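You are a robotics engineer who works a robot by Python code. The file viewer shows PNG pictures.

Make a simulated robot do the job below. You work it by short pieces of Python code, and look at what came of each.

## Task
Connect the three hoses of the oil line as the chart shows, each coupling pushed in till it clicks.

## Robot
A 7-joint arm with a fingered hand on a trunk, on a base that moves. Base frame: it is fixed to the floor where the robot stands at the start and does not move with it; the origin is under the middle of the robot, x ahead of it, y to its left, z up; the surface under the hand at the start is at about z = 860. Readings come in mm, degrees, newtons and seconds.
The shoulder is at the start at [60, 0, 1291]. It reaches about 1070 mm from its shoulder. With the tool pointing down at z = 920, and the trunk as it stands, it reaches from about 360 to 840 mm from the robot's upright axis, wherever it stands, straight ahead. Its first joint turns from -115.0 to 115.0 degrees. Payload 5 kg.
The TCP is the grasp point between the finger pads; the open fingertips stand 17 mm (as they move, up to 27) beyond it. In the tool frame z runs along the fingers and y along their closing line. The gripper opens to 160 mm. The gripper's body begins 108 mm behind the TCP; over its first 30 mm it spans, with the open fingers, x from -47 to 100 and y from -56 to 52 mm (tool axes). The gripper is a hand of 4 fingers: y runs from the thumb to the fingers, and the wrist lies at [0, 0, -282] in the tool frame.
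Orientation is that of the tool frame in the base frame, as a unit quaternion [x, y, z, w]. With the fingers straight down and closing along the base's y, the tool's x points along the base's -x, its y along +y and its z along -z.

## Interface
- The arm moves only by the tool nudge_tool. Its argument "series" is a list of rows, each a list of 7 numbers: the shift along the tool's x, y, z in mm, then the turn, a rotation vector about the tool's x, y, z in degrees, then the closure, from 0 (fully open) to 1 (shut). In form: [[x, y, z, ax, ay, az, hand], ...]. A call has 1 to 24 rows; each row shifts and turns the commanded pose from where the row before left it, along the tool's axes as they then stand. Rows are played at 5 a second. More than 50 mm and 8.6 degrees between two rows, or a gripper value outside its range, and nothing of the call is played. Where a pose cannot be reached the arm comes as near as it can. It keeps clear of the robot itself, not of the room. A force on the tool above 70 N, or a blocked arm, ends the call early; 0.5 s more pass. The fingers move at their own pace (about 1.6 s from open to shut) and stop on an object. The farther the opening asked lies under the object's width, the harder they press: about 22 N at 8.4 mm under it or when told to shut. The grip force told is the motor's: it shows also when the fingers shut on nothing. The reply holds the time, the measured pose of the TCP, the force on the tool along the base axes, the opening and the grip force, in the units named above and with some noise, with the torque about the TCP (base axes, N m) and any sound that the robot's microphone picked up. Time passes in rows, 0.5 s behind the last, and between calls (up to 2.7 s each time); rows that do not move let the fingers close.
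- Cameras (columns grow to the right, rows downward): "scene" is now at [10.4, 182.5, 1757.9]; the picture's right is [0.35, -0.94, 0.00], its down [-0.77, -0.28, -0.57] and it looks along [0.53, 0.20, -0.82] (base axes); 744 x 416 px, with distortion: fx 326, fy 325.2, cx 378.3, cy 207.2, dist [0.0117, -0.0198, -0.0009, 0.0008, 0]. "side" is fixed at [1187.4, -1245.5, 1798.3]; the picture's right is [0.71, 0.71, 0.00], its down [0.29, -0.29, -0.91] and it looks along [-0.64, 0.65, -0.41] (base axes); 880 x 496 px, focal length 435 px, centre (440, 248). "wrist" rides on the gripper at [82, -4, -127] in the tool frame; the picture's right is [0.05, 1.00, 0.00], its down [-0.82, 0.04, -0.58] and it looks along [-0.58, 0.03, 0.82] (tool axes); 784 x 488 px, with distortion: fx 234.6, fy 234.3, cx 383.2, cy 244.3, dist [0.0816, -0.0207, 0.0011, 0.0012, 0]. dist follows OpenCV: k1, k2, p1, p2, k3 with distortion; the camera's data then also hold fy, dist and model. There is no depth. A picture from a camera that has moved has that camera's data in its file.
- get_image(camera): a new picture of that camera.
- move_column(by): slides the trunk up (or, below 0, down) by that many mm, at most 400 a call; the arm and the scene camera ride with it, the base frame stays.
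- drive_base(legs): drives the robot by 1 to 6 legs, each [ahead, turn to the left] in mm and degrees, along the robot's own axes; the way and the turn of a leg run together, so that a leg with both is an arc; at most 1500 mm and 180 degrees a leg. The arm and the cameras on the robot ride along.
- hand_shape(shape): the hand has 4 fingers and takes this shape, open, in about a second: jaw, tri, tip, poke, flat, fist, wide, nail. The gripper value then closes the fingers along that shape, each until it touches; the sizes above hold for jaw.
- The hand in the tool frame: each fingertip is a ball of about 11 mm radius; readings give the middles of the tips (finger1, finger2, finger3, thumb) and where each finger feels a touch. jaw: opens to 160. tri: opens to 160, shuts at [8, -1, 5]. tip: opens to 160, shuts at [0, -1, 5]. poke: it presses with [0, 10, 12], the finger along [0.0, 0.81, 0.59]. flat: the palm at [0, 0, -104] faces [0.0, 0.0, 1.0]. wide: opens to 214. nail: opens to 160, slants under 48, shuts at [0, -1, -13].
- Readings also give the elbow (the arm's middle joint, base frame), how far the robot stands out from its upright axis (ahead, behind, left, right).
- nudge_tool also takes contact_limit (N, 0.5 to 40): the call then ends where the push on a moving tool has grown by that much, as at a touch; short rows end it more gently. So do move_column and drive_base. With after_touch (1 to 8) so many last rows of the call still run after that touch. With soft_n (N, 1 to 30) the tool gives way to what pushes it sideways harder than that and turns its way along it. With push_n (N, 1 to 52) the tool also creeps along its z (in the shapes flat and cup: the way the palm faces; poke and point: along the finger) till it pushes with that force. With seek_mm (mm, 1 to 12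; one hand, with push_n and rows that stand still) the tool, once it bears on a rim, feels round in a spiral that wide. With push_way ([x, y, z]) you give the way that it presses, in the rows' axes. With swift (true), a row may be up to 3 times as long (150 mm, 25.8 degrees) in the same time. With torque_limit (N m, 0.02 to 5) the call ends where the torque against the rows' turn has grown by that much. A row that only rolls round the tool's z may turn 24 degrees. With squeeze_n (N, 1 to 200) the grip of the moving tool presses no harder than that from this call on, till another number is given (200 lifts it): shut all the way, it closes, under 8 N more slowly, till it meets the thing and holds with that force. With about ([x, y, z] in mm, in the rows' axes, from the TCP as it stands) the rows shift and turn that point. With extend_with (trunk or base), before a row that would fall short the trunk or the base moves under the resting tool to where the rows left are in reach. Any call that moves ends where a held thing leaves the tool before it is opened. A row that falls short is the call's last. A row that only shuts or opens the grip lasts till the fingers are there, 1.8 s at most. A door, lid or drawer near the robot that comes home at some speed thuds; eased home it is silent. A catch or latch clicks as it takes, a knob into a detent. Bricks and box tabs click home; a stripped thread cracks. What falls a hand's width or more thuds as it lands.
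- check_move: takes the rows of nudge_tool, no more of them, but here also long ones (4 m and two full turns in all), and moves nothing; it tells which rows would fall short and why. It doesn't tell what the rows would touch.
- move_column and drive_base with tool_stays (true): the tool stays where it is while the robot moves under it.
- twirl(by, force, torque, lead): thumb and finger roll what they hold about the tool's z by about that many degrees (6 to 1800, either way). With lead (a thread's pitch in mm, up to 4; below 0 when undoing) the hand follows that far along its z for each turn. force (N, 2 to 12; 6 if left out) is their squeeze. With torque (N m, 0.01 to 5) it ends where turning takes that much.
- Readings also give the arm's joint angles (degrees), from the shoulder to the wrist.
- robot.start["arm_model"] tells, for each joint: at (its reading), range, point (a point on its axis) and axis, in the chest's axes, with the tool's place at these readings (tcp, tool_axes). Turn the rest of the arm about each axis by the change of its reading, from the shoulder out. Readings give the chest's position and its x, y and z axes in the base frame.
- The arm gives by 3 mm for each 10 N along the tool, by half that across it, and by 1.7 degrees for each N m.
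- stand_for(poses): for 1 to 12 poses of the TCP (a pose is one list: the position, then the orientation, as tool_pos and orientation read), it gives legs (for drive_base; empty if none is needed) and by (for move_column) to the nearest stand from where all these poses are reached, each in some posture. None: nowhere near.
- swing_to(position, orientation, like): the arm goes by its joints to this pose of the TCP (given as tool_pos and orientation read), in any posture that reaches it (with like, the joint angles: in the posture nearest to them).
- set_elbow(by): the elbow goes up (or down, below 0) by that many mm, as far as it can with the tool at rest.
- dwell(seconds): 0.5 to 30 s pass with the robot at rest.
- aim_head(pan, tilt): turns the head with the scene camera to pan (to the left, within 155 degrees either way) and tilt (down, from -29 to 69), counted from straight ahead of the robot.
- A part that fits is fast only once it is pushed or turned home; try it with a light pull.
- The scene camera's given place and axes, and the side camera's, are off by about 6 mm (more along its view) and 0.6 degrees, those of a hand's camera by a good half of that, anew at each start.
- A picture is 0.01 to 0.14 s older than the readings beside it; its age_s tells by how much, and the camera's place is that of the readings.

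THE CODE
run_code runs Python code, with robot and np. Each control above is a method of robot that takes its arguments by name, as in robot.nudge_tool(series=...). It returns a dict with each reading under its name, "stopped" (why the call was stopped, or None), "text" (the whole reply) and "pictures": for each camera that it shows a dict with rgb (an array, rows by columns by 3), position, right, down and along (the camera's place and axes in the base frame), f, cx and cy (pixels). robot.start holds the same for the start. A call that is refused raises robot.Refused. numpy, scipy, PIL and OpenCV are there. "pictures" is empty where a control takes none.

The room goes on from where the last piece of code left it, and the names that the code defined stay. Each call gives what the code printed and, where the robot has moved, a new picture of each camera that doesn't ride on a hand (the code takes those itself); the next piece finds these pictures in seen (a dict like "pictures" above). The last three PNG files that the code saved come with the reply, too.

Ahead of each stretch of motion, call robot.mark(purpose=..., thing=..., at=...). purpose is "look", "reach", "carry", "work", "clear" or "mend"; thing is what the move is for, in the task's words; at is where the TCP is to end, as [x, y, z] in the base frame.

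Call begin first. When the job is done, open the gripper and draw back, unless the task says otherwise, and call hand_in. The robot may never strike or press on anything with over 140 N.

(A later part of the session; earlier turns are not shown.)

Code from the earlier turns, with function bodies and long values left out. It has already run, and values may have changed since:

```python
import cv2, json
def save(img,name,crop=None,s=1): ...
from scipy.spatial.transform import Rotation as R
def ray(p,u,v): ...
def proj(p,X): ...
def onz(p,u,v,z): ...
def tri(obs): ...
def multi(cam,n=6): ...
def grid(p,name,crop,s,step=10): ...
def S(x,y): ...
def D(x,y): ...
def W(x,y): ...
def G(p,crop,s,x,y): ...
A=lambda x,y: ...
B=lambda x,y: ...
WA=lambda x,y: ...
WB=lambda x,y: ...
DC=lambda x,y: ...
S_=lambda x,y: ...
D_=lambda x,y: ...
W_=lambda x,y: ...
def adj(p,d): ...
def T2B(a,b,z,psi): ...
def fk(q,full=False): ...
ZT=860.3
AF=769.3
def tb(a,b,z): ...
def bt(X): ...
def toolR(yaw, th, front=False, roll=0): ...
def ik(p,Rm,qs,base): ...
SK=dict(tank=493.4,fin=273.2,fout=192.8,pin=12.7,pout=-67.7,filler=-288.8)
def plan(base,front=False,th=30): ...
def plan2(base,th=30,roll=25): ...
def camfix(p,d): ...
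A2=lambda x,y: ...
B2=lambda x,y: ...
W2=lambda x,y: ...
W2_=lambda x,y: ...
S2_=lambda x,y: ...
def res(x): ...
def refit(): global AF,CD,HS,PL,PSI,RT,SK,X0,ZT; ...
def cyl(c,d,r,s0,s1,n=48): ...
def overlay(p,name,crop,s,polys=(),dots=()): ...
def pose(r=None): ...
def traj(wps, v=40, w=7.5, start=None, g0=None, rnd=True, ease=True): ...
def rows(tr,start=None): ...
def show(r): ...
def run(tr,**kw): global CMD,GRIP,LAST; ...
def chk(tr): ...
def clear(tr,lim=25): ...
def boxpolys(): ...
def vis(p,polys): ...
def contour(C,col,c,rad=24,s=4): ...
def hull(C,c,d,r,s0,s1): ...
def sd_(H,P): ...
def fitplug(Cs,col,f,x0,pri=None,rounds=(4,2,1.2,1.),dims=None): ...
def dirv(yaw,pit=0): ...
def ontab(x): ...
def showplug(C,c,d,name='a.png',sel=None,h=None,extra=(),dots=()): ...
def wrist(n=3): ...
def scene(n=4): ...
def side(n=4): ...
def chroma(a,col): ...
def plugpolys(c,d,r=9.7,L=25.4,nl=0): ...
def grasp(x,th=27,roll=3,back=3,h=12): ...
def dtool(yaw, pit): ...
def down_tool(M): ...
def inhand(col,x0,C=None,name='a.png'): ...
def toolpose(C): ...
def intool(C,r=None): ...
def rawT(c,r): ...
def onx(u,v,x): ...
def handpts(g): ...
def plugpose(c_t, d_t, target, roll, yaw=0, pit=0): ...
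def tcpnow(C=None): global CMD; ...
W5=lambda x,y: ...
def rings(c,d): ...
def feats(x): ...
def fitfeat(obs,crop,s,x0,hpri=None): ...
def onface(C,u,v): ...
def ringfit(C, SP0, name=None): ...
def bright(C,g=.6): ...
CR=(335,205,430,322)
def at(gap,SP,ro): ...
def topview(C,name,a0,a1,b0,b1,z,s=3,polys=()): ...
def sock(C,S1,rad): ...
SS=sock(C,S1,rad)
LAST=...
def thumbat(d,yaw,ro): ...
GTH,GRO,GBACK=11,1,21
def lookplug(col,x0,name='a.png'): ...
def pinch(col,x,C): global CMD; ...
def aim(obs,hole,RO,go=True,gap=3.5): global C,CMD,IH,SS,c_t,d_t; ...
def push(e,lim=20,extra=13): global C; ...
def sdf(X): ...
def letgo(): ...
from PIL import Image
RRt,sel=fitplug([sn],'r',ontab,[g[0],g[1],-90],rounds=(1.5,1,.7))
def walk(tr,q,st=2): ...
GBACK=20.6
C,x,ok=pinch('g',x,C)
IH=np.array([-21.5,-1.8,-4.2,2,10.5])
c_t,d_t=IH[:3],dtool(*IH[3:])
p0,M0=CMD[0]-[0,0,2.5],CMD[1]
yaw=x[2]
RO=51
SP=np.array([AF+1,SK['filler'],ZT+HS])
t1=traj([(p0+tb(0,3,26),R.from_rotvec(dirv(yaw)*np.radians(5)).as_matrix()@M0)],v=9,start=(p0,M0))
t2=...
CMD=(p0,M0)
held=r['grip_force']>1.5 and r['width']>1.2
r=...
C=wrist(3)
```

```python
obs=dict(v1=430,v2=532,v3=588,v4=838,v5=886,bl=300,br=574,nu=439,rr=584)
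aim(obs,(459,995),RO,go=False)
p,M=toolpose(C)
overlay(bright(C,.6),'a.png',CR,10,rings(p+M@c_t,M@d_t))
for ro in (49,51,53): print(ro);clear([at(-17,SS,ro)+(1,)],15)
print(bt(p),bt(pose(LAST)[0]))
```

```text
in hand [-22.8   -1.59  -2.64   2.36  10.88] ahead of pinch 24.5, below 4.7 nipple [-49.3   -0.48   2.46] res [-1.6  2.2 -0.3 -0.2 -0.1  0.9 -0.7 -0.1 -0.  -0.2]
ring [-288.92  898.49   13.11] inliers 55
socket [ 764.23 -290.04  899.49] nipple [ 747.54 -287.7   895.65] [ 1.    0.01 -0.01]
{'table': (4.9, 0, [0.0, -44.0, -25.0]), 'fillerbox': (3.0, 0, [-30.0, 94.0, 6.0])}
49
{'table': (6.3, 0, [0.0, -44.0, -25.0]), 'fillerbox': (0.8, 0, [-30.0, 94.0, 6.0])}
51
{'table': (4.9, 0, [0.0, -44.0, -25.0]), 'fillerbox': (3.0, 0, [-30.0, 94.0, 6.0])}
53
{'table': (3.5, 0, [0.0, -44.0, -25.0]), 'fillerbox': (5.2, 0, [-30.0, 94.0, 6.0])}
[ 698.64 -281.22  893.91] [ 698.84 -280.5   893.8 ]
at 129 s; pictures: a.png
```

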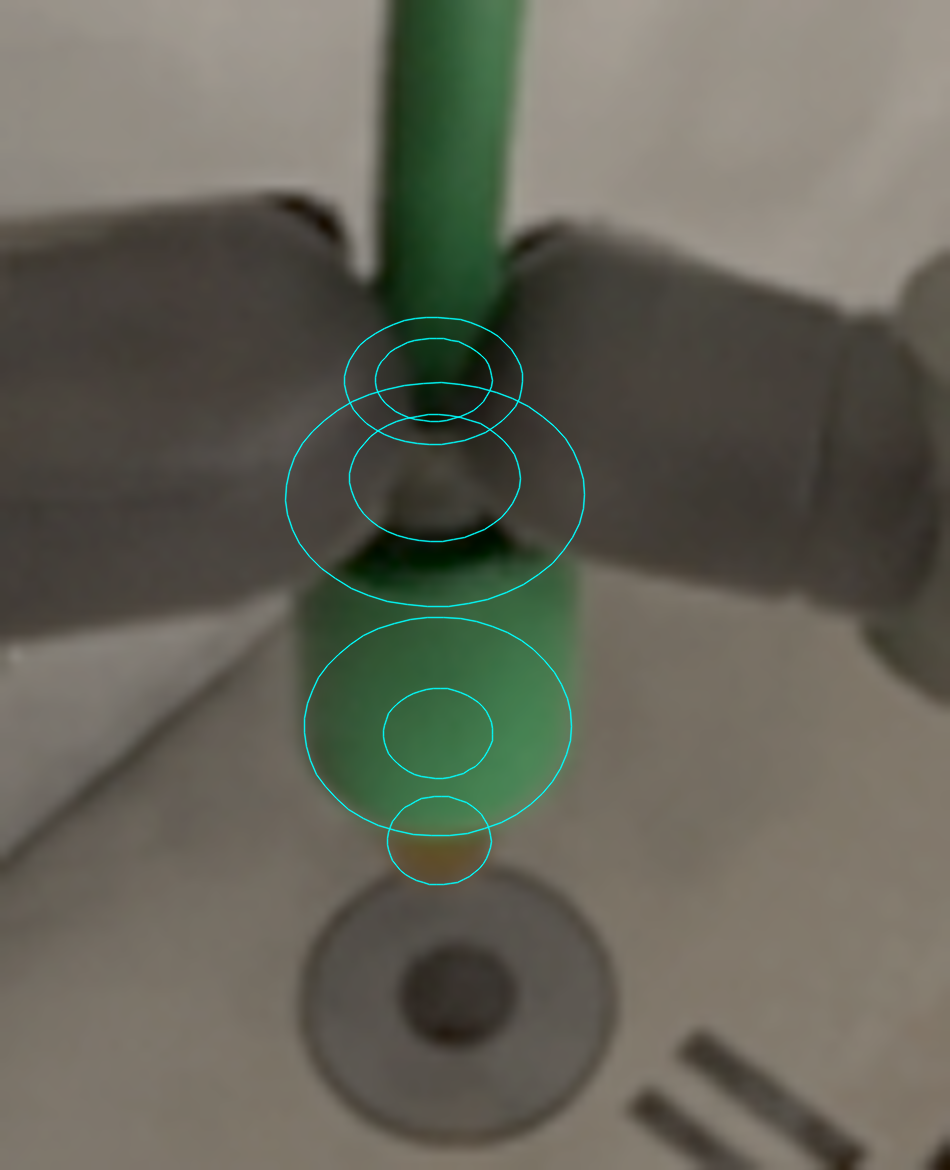

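```python
RO=52
robot.mark(purpose='carry',thing='green hose coupling to FILLER IN',at=at(3.5,SS,RO)[0].tolist())
e=aim(obs,(459,995),RO)
import shutil;shutil.copy('a.png','b.png')
if np.hypot(e[1],e[2])<1.7:
    robot.mark(purpose='work',thing='green hose coupling into FILLER IN',at=at(-17,SS,RO)[0].tolist())
    r=push(e)
```

```text
in hand [-22.8   -1.59  -2.64   2.36  10.88] ahead of pinch 24.5, below 4.7 nipple [-49.3   -0.48   2.46] res [-1.6  2.2 -0.3 -0.2 -0.1  0.9 -0.7 -0.1 -0.  -0.2]
ring [-288.92  898.49   13.11] inliers 55
socket [ 764.23 -290.04  899.49] nipple [ 747.54 -287.7   895.65] [ 1.    0.01 -0.01]
{'table': (4.2, 0, [0.0, -44.0, -25.0]), 'fillerbox': (4.1, 0, [-30.0, 94.0, 6.0])}
t 130.5 stop: None | tcp(tab) [ 709.05 -284.03  896.9 ] F(tab) [-0.5  -0.57 -0.4 ] w 0.4 grip 6.3 q [31.2, 50.0, 14.0, 67.9, 1.2, 107.9, -163.8] 
  tips [[29.4, 94.6, 3.1], [-0.2, 8.9, -10.4], [-29.9, 94.7, 5.5], [0.9, -16.0, -13.3]] err [ 1.13 -0.95 -0.3 ] [-0.03  0.02  0.04]
  > touch: [-, [-7.5, 6.6, -9.8], -, [-8.8, -9.5, -6.1]]
  > joints allow a turn about the tool's z of: [360.0, -40.0]
ring [-289.22  897.85   13.08] inliers 44
socket-nipple [ 7.24  1.31 -0.08] [ 1. -0.  0.]
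t 133.9 stop: stopped in row 14: the force on the tool changed by as much as was asked; the commanded pose now lies on the row's line, as far along as the tool got | tcp(tab) [ 731.77 -281.73  896.4 ] F(tab) [-6.74  0.93  0.  ] w 0.4 grip 13.6 q [29.6, 53.0, 14.4, 62.6, 0.5, 108.9, -161.8] 
  tips [[29.4, 94.6, 3.1], [0.1, 8.2, -11.7], [-29.5, 94.8, 4.5], [0.9, -16.0, -13.3]] err [-9.39  0.3  -0.74] [-0.03  0.22 -0.11]
  > touch: [-, [-7.5, 7.3, -10.1], -, [-7.6, -7.9, -3.2]]
  > joints allow a turn about the tool's z of: [360.0, -40.0]
  > heard: snap
  > stopped in row 14: the force on the tool changed by as much as was asked; the commanded pose now lies on the row's line, as far along as the tool got
nipple [ 782.25 -288.77  897.8 ] [0.0, 0.02, -0.03]
at 134 s; pictures: scene, side, b.png, a.png
```

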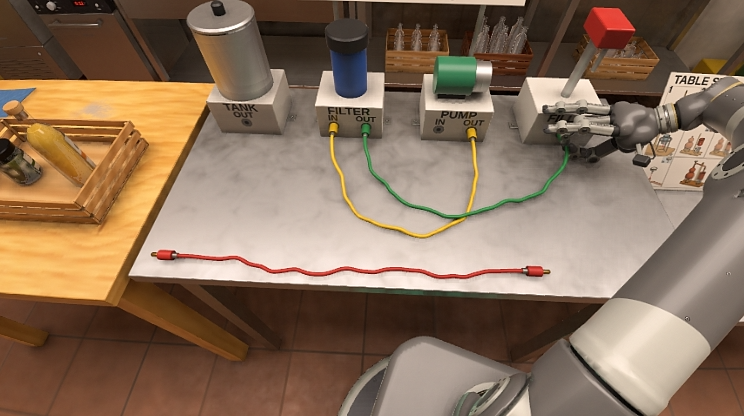

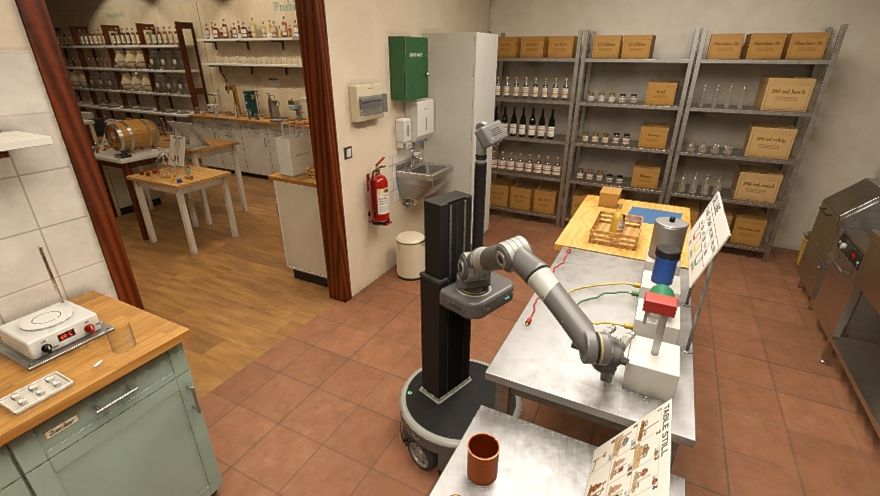

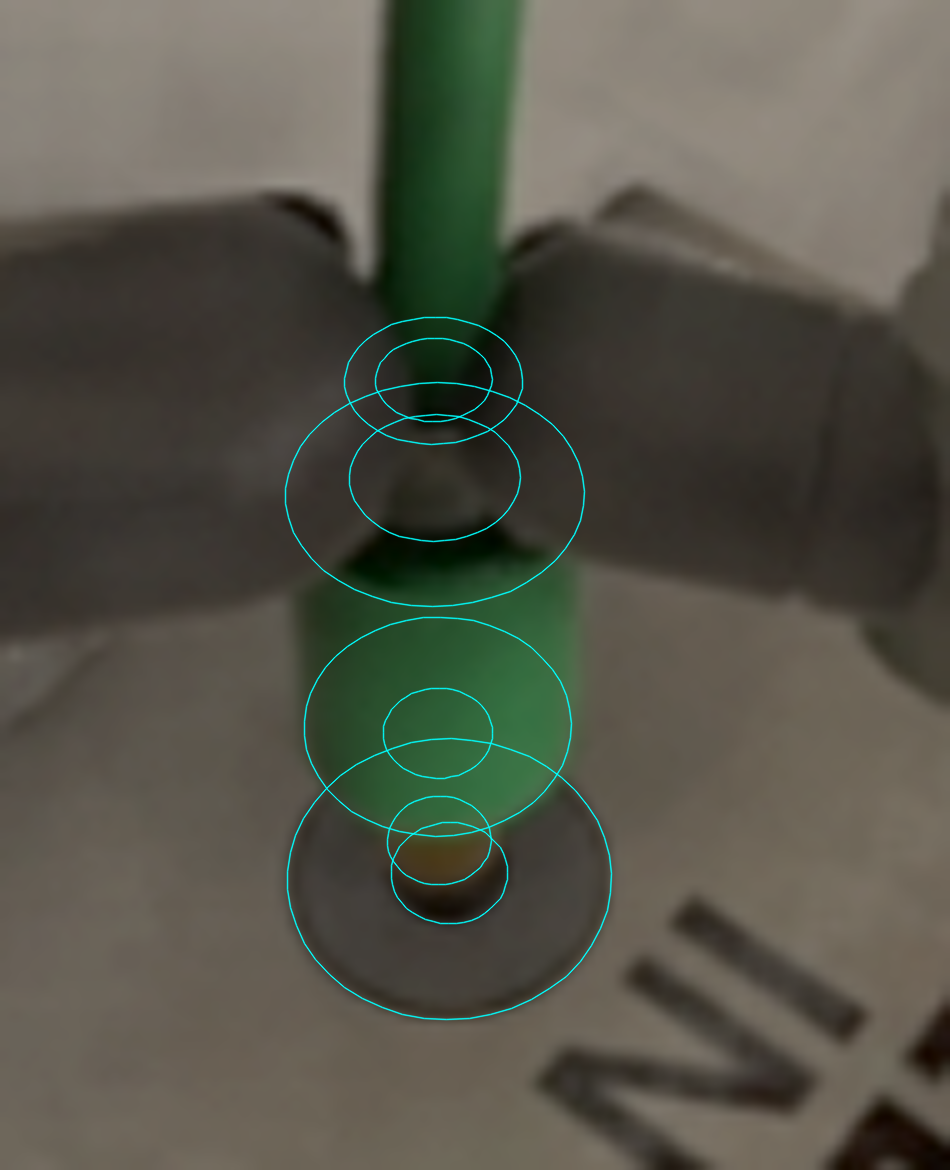

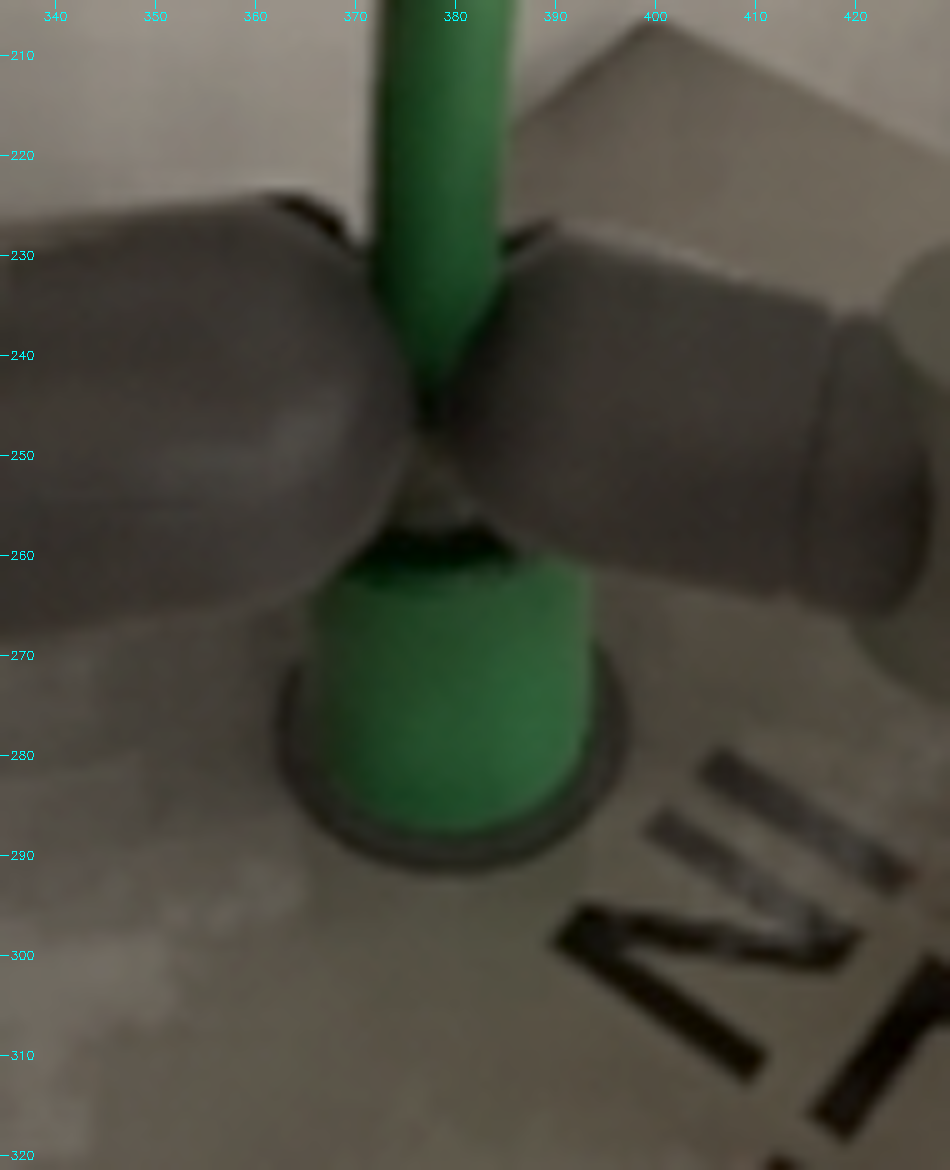

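```python
PLUGGED=['pout','fin','fout','filler']
sn=scene(8)
RRt,sel=fitplug([sn],'r',ontab,RRt,rounds=(1.5,1,.7))
gp,gM=grasp(RRt,GTH,GRO,GBACK,12.3)
circ=lambda c,r_:cyl(c,np.array([0,0,1.]),r_,0,0)[0]
polys=[circ(gp+gM@np.array(t),11) for t in ([30,124,-14],[-30,124,-14],[30,100,0],[-30,100,0],[0,26,-11],[0,-28,-14],[0,-55,-28])]
topview(sn,'b.png',350,820,-380,260,ZT+5,2.2,polys)
CMD=toolpose(C);t1=letgo()
t2=traj([(tb(672,-300,ZT+95),toolR(-8,GTH,roll=42),.86),(tb(520,-215,ZT+125),toolR(-58,GTH,roll=14),.8),(gp+tb(8,0,55),toolR(RRt[2],GTH,roll=2),.8),(gp+[0,0,18],gM,.8)],v=36,w=7.5,start=t1[-1][:2],g0=.9)
print(len(t1),len(t2));clear(t1,30);clear(t2,40);chk(t1+t2+[(gp-[0,0,3],gM,.8)])
q=walk(t1+t2+[(gp,gM)],np.array(LAST['joint angles']))
```

```text
fit [ 410.29 -158.64  -88.91] n [80] rms 0.37
5 16
{'table': (2.2, 0, [0.0, -44.0, -25.0]), 'fillerbox': (1.9, 0, [-30.0, 94.0, 6.0]), 'plug filler': (1.0, 0, [0.0, -22.0, -15.0])}
{'table': (18.1, 15, [30.0, 125.0, -15.0]), 'plug filler': (30.7, 0, [0.0, -22.0, -15.0])}
22 rows: would fall short: row 18, 19 (row 18: the arm would meet the robot's body; short by 31.0 mm and 7.0 degrees; another posture of the arm reaches the last pose; with extend_with the robot looks for a place from which the rows are in reach)
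fingertips at the last pose, as now bent (base frame): [[515.0, 50.0, 851.0], [442.0, -4.0, 870.0], [535.0, -6.0, 861.0], [419.0, -12.0, 871.0]]
[  27.   52.    9.   62.    3.  111. -165.] 0.0 wrist [ 677. -501. 1071.]
[  27.   51.    6.   62.    2.  115. -168.] 0.0 wrist [ 666. -514. 1084.]
[  27.   45.    3.   68.    5.  112. -168.] 0.0 wrist [ 640. -506. 1111.]
[  25.   29.   -1.   88.   12.   95. -158.] 0.0 wrist [ 569. -451. 1173.]
[  22.   15.   -3.  103.   14.   79. -141.] 0.0 wrist [ 515. -383. 1203.]
[  20.    3.   -1.  115.   11.   66. -120.] 0.0 wrist [ 474. -311. 1228.]
[ 18.  -8.   4. 123.   1.  59. -94.] 0.0 wrist [ 444. -238. 1247.]
[ 17. -15.  10. 130. -10.  58. -68.] 0.0 wrist [ 426. -173. 1240.]
[ 14. -18.  14. 137. -18.  59. -43.] 0.0 wrist [ 414. -120. 1213.]
[  9. -17.  15. 142. -24.  59. -24.] 0.0 wrist [ 409.  -88. 1173.]
[  4. -13.  12. 146. -25.  51. -17.] 0.0 wrist [ 406.  -87. 1136.]
at 134 s; pictures: scene, side, b.png
```

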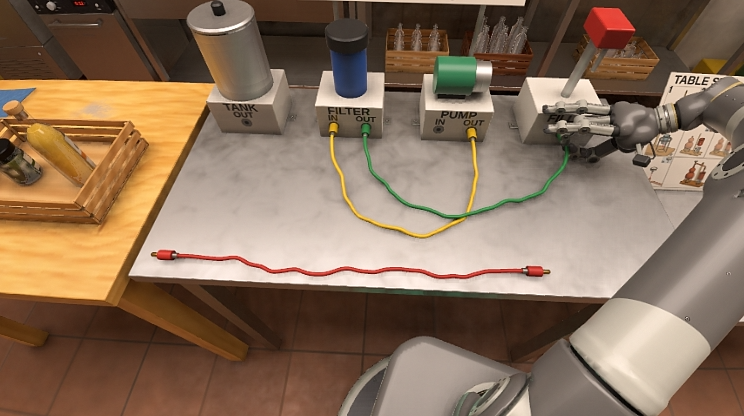

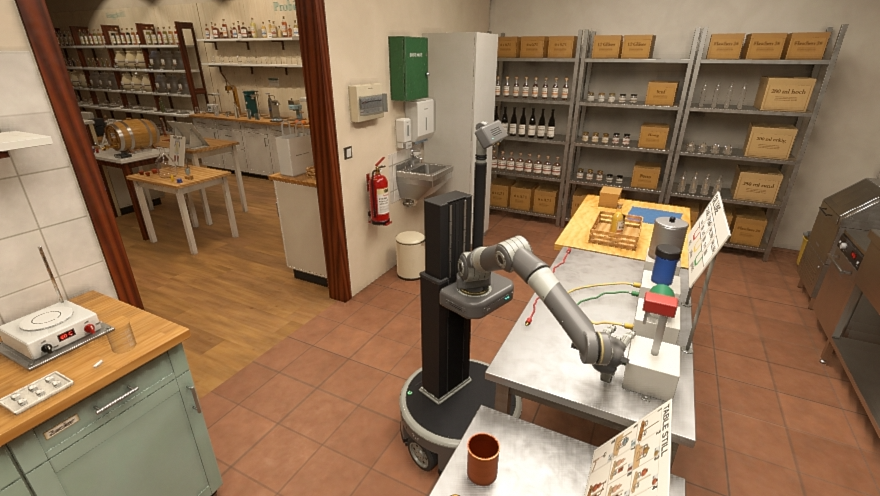

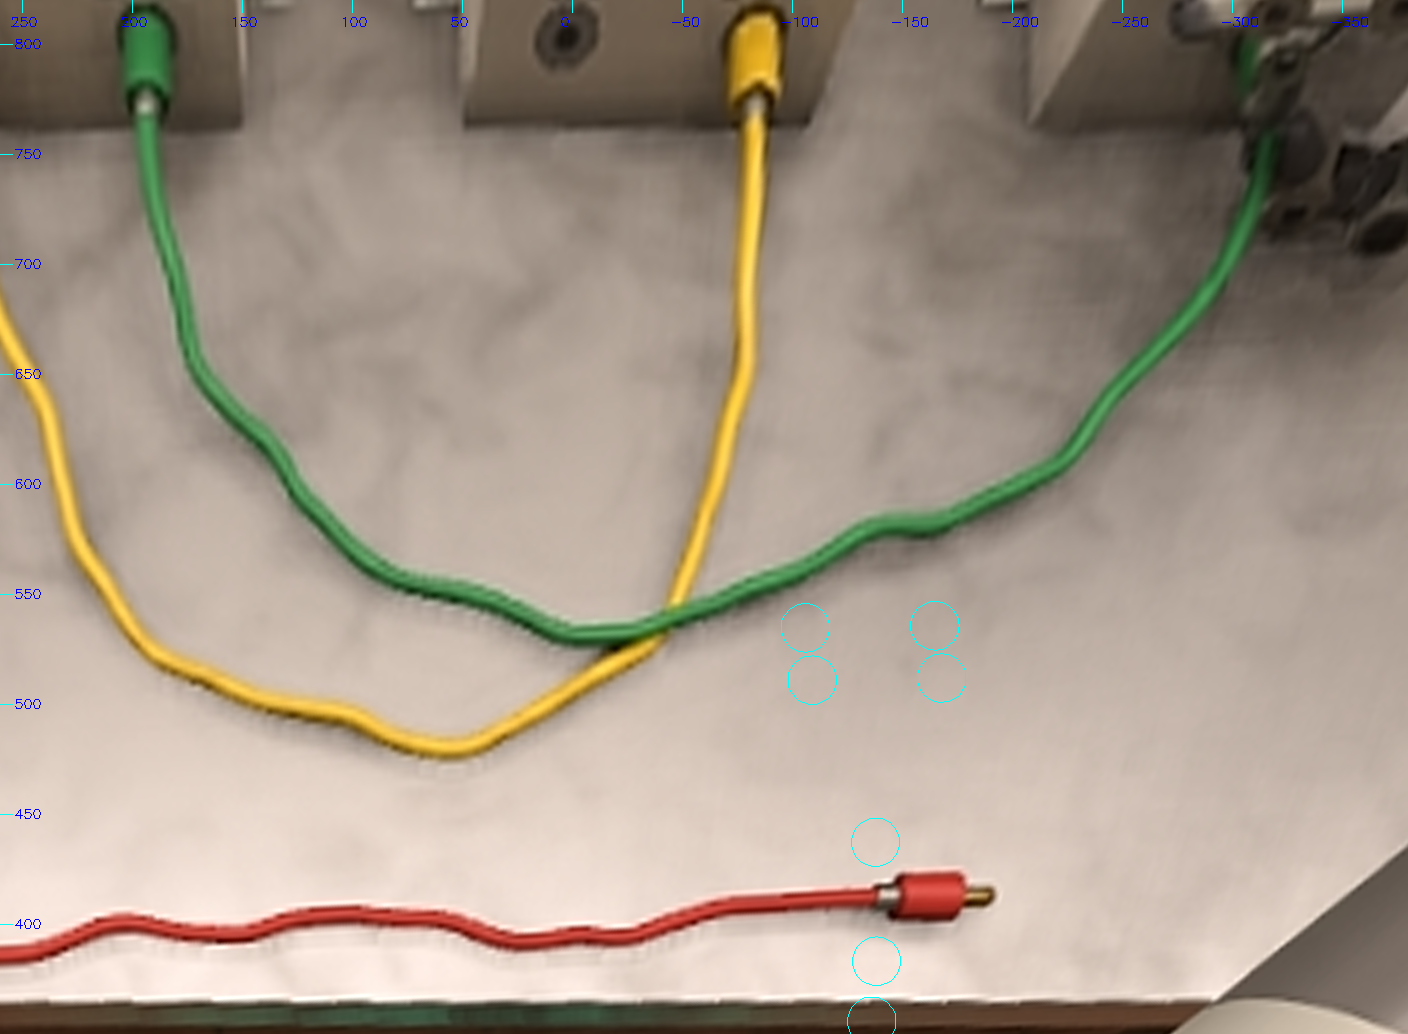

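```python
ta=traj([(tb(676,-310,ZT+100),toolR(-8,GTH,roll=42),.85),(tb(610,-280,ZT+120),toolR(-32,GTH,roll=28),.8)],v=36,w=7.5,start=t1[-1][:2],g0=.9)
clear(ta,40);chk(t1+ta)
robot.mark(purpose='clear',thing='green hose coupling in FILLER IN',at=ta[-1][0].tolist())
r=run(t1+ta)
if not r['stopped']:
    robot.mark(purpose='reach',thing='red hose, right coupling',at=gp.tolist())
    r=robot.drive_base(legs=[[-80,0]]);LAST=r;CMD=pose(r);show(r)
    print(r['text'])
```

```text
{'table': (36.7, 0, [0.0, -45.0, -25.0]), 'plug filler': (31.6, 0, [0.0, -23.0, -15.0])}
12 rows: every row is in reach
fingertips at the last pose, as now bent (base frame): [[661.0, 13.0, 1018.0], [666.0, -77.0, 995.0], [717.0, -5.0, 1027.0], [661.0, -98.0, 986.0]]
t 137.8 stop: None | tcp(tab) [ 609.7  -281.74  981.7 ] F(tab) [-0.32  0.31  0.3 ] w 29.6 grip 0.0 q [29.0, 10.2, 5.7, 106.4, 13.4, 71.6, -132.5] 
  tips [[30.7, 124.6, -14.4], [0.5, 25.9, -10.6], [-29.7, 125.5, -14.5], [0.6, -27.3, -13.9]] err [-0.3  -1.74  1.57] [ 0.49 -0.11  0.02]
  > joints allow a turn about the tool's z of: [310.0, -40.0]
t 138.9 stop: None | tcp(tab) [ 536.07 -255.94  980.2 ] F(tab) [ 0.1  -0.03  0.  ] w 29.6 grip 0.0 q [29.0, 10.3, 5.7, 106.2, 13.3, 71.7, -132.6] 
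  tips [[30.7, 124.6, -14.4], [0.5, 25.9, -10.6], [-29.7, 125.5, -14.5], [0.6, -27.3, -13.9]] err [0. 0. 0.] [0. 0. 0.]
t: 138.9
tool_pos: [588.9, -77.9, 980.2]
orientation: [0.14, 0.955, 0.232, 0.12]
contact_force: [0.1, 0.0, 0.0]
wrist_torque: [0.02, 0.04, 0.04]
width: 29.6
grip_force: 0.0
shape: nail
fingertips: [[30.7, 124.6, -14.4], [0.5, 25.9, -10.6], [-29.7, 125.5, -14.5], [0.6, -27.3, -13.9]]
joint angles: [29.0, 10.3, 5.7, 106.2, 13.3, 71.7, -132.6]
elbow: [166.2, -50.1, 1363.9]
trunk travel left (down, up): [-600.0, 390.0]
robot x, y, heading: [8.4, 3.0, -0.1]
stands out: [644.0, 302.0, 345.0, 345.0]
chest position: [9.1, 0.5, 992.5]
chest axes: [[1.0, -0.0017, -0.0009], [0.0017, 1.0, 0.0], [0.0009, 0.0, 1.0]]
head pan, tilt: [20.2, 55.5]
at 139 s; pictures: scene, side
```

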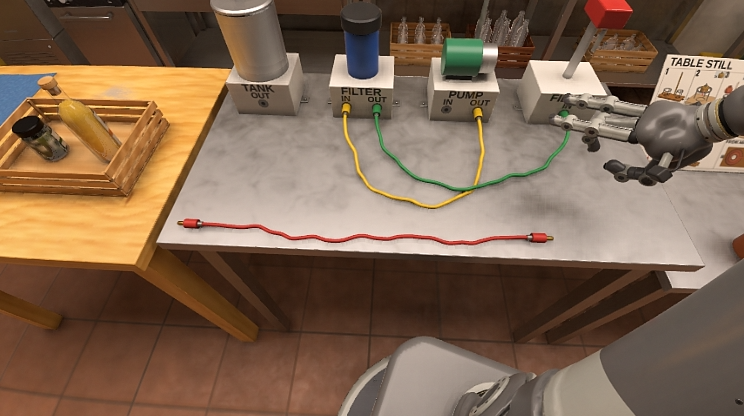

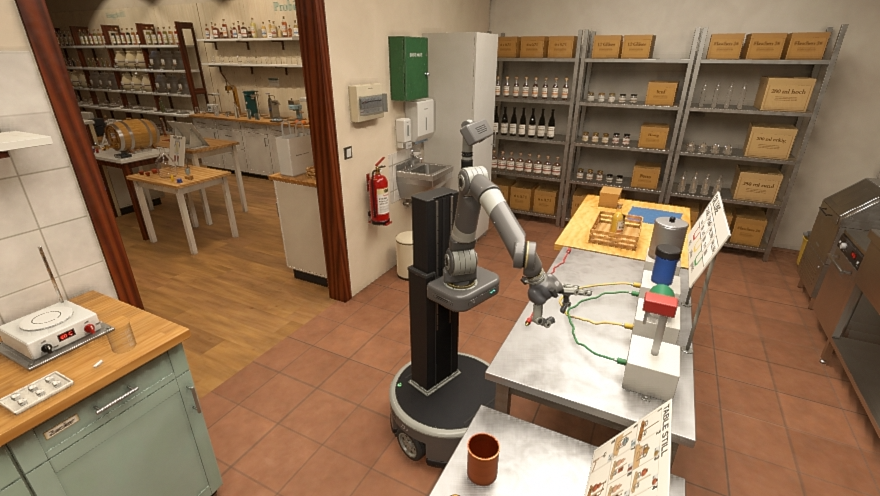

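```python
base=(9,0.5,0,992)
sn=scene(8)
RRt,sel=fitplug([sn],'r',ontab,RRt,rounds=(2,1.5,1,.7))
gp,gM=grasp(RRt,GTH,GRO,GBACK,12.3)
t2=traj([(tb(455,-180,ZT+100),toolR(-70,GTH,roll=9),.8),(gp+tb(6,-3,55),toolR(RRt[2],GTH,roll=2),.8),(gp+[0,0,18],gM,.8)],v=36,w=7.5)
clear(t2,40);txt=robot.check_move(series=rows(t2+[(gp-[0,0,3],gM,.8)]))['text'];print(txt)
if 'every row is in reach' in txt:
    robot.mark(purpose='reach',thing='red hose, right coupling',at=gp.tolist())
    r=run(t2)
    C,x=lookplug('r',RRt)
```

```text
fit [ 410.23 -159.38  -88.22] n [79] rms 0.36
{'table': (18.1, 10, [30.0, 125.0, -15.0])}
every row is in reach
fingertips at the last pose, as now bent (base frame): [[540.0, 64.0, 868.0], [458.0, 3.0, 869.0], [561.0, 9.0, 881.0], [407.0, -15.0, 871.0]]
t 141.6 stop: None | tcp(tab) [ 410.63 -140.67  875.  ] F(tab) [-0.12 -0.7   0.5 ] w 29.9 grip 0.0 q [19.9, -3.1, 26.4, 133.6, -26.9, 54.0, -18.9] 
  tips [[30.7, 124.6, -14.4], [0.5, 25.9, -10.6], [-29.7, 125.5, -14.5], [0.6, -27.3, -13.9]] err [-0.46  0.61 -2.4 ] [ 0.06 -0.15 -0.26]
  > joints allow a turn about the tool's z of: [190.0, -150.0]
fit [ 411.21 -157.32  -87.07] n [171] rms 0.97
tips [array([ 532.59, -103.15,  887.67]), array([ 434.84, -136.52,  887.81]), array([ 535.06, -162.34,  899.44]), array([ 381.59, -137.41,  889.98])]
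plug in tool [-15.81   1.3   10.44] [-0.98  0.02  0.19] pose-cmd [-1.85  1.45 -0.4 ]
at 142 s; pictures: scene, side, a.png
```

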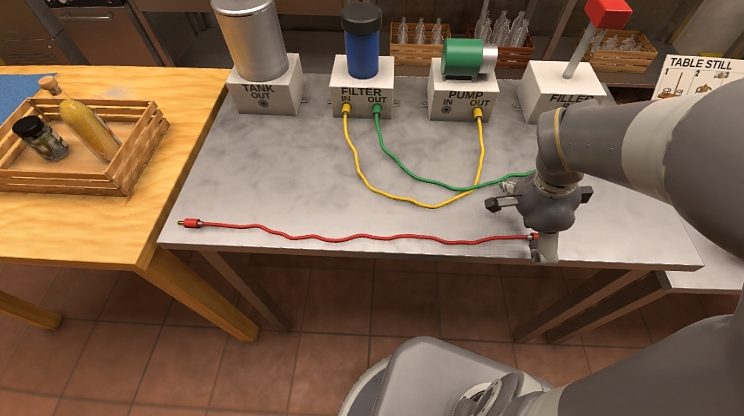

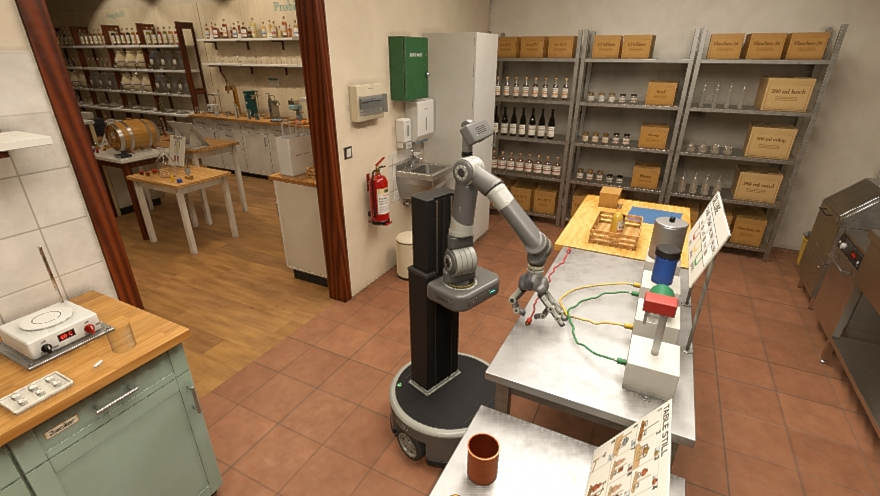

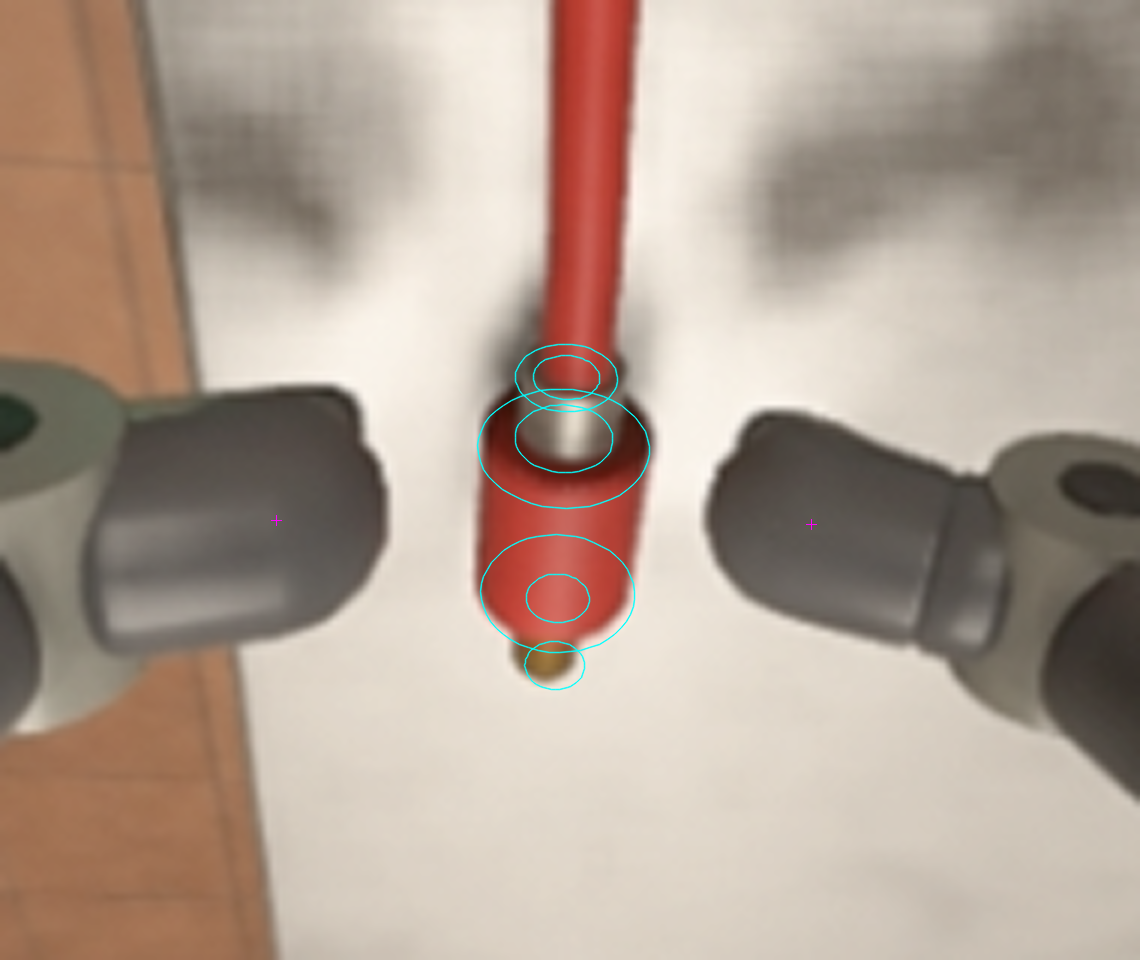

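```python
P=contour(C,'r',ontab(x)[0])
print(C['rgb'][262:276,381].astype(int))
im=np.array(Image.fromarray(C['rgb']).crop((350,200,420,290)).resize((840,1080),Image.BICUBIC))
for u,v in P: cv2.circle(im,(int((u+.5-350)*12),int((v+.5-200)*12)),2,(0,255,255),-1)
Image.fromarray(im).save('b.png')
```

```text
[[201  82  71]
 [203  83  72]
 [202  83  71]
 [200  85  68]
 [189  87  61]
 [171  93  54]
 [156 100  50]
 [142  99  46]
 [134  96  45]
 [127  92  46]
 [121  91  54]
 [164 142 115]
 [231 216 197]
 [235 223 209]]
at 142 s; pictures: b.png
```

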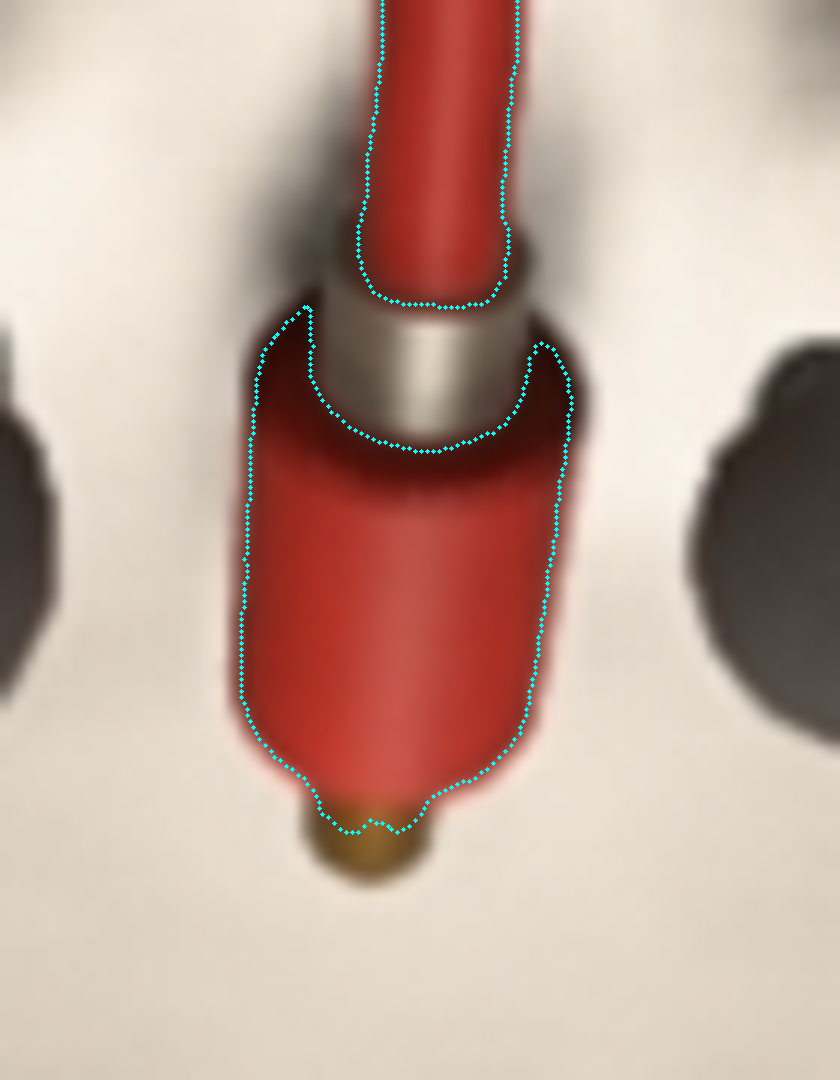

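```python
_chroma=chroma
def chroma(a,col):
    if col!='r': return _chroma(a,col)
    a=a.astype(float);return (a[...,0]-2*a[...,1]+a[...,2])/(a.sum(2)+25)-.09
C,x=lookplug('r',np.array([411,-157,-90.]))
```

```text
fit [ 411.04 -156.36  -89.25] n [196] rms 0.45
tips [array([ 532.59, -103.15,  887.67]), array([ 434.84, -136.52,  887.81]), array([ 535.06, -162.34,  899.44]), array([ 381.59, -137.41,  889.98])]
plug in tool [-14.87   1.15  10.25] [-0.98 -0.02  0.19] pose-cmd [-1.85  1.45 -0.4 ]
at 142 s; pictures: a.png
```

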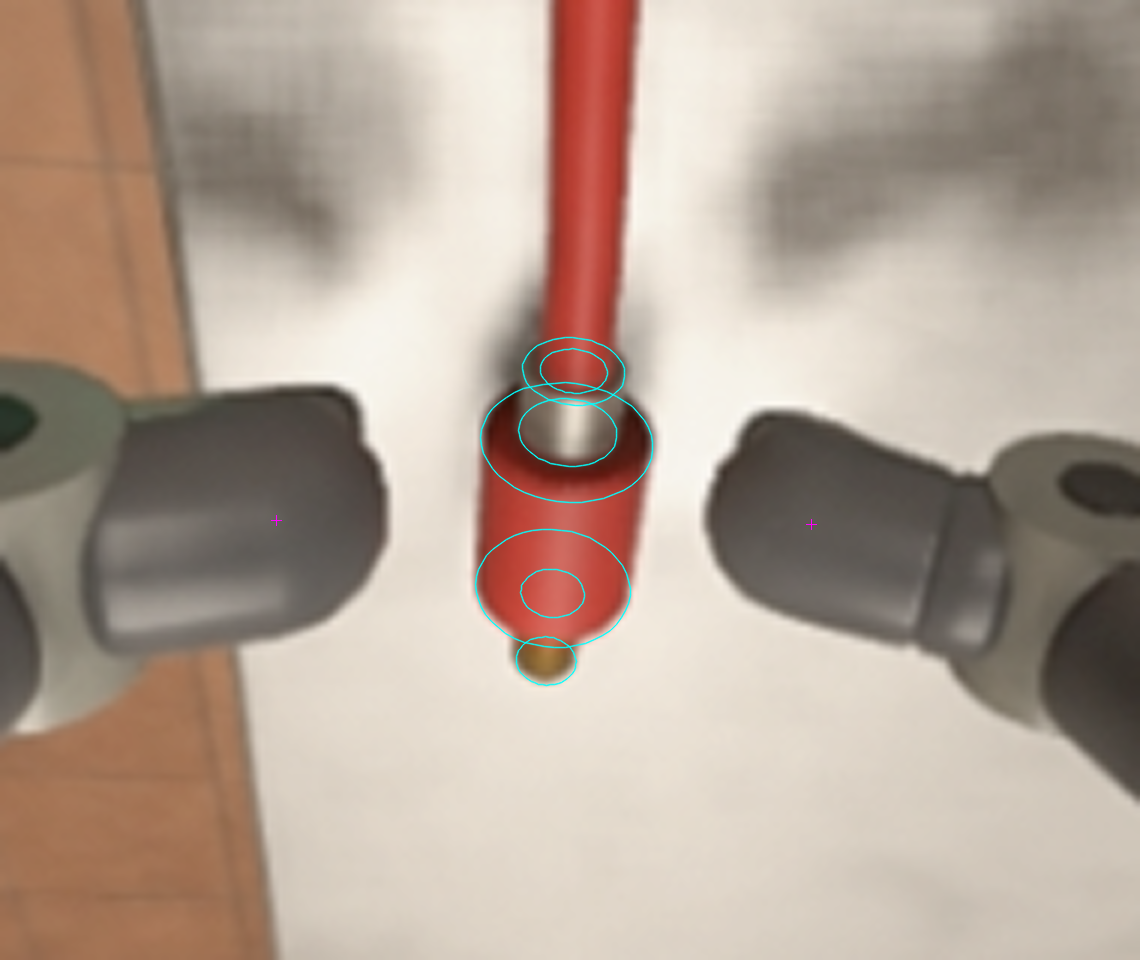

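```python
GBACK=21
robot.mark(purpose='reach',thing='red hose, right coupling',at=grasp(x,GTH,GRO,GBACK,12.3)[0].tolist())
C,x,ok=pinch('r',x,C)
print(ok)
```

```text
t 143.7 stop: stopped in row 8: the force on the tool changed by as much as was asked; the commanded pose now lies on the row's line, as far along as the tool got | tcp(tab) [ 416.12 -139.62  861.  ] F(tab) [ 0.73 -0.03  1.1 ] w 31.7 grip 0.1 q [19.5, -0.4, 26.8, 133.9, -28.5, 51.5, -14.3] 
  tips [[30.7, 124.6, -14.4], [0.6, 26.2, -11.2], [-29.7, 125.5, -14.5], [-0.4, -28.3, -13.4]] err [ 3.9  -1.73  4.6 ] [ 0.07 -0.06 -0.07]
  > touch: [-, -, -, [8.1, -19.7, -2.0]]
  > joints allow a turn about the tool's z of: [180.0, -150.0]
  > stopped in row 8: the force on the tool changed by as much as was asked; the commanded pose now lies on the row's line, as far along as the tool got
fit [ 410.28 -156.76  -89.41] n [206] rms 0.51
tips [array([ 536.91, -104.67,  871.41]), array([ 438.85, -136.02,  872.15]), array([ 538.31, -163.93,  883.06]), array([ 384.33, -137.25,  873.47])]
plug in tool [-19.08  -2.67  -5.57] [-0.98 -0.    0.19] pose-cmd [-3.22  0.55 -0.22]
t 146.2 stop: None | tcp(tab) [ 416.34 -139.58  861.3 ] F(tab) [1.85 1.5  6.2 ] w 3.5 grip 6.0 q [19.7, -1.2, 26.6, 134.5, -27.2, 49.9, -14.7] 
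  tips [[30.0, 116.8, -8.2], [-0.3, 10.4, -11.4], [-29.4, 103.0, 1.3], [-0.2, -16.6, -14.1]] err [0.22 0.03 0.3 ] [ 0.6  -1.13  0.03]
  > mean force: [1.19, 0.87, 4.21]
  > touch: [[31.8, 117.1, -0.3], [-7.8, 5.7, -10.2], [-29.1, 102.3, 11.2], [-7.5, -8.9, -7.6]]
  > joints allow a turn about the tool's z of: [180.0, -150.0]
True
at 146 s; pictures: scene, side, b.png, a.png
```

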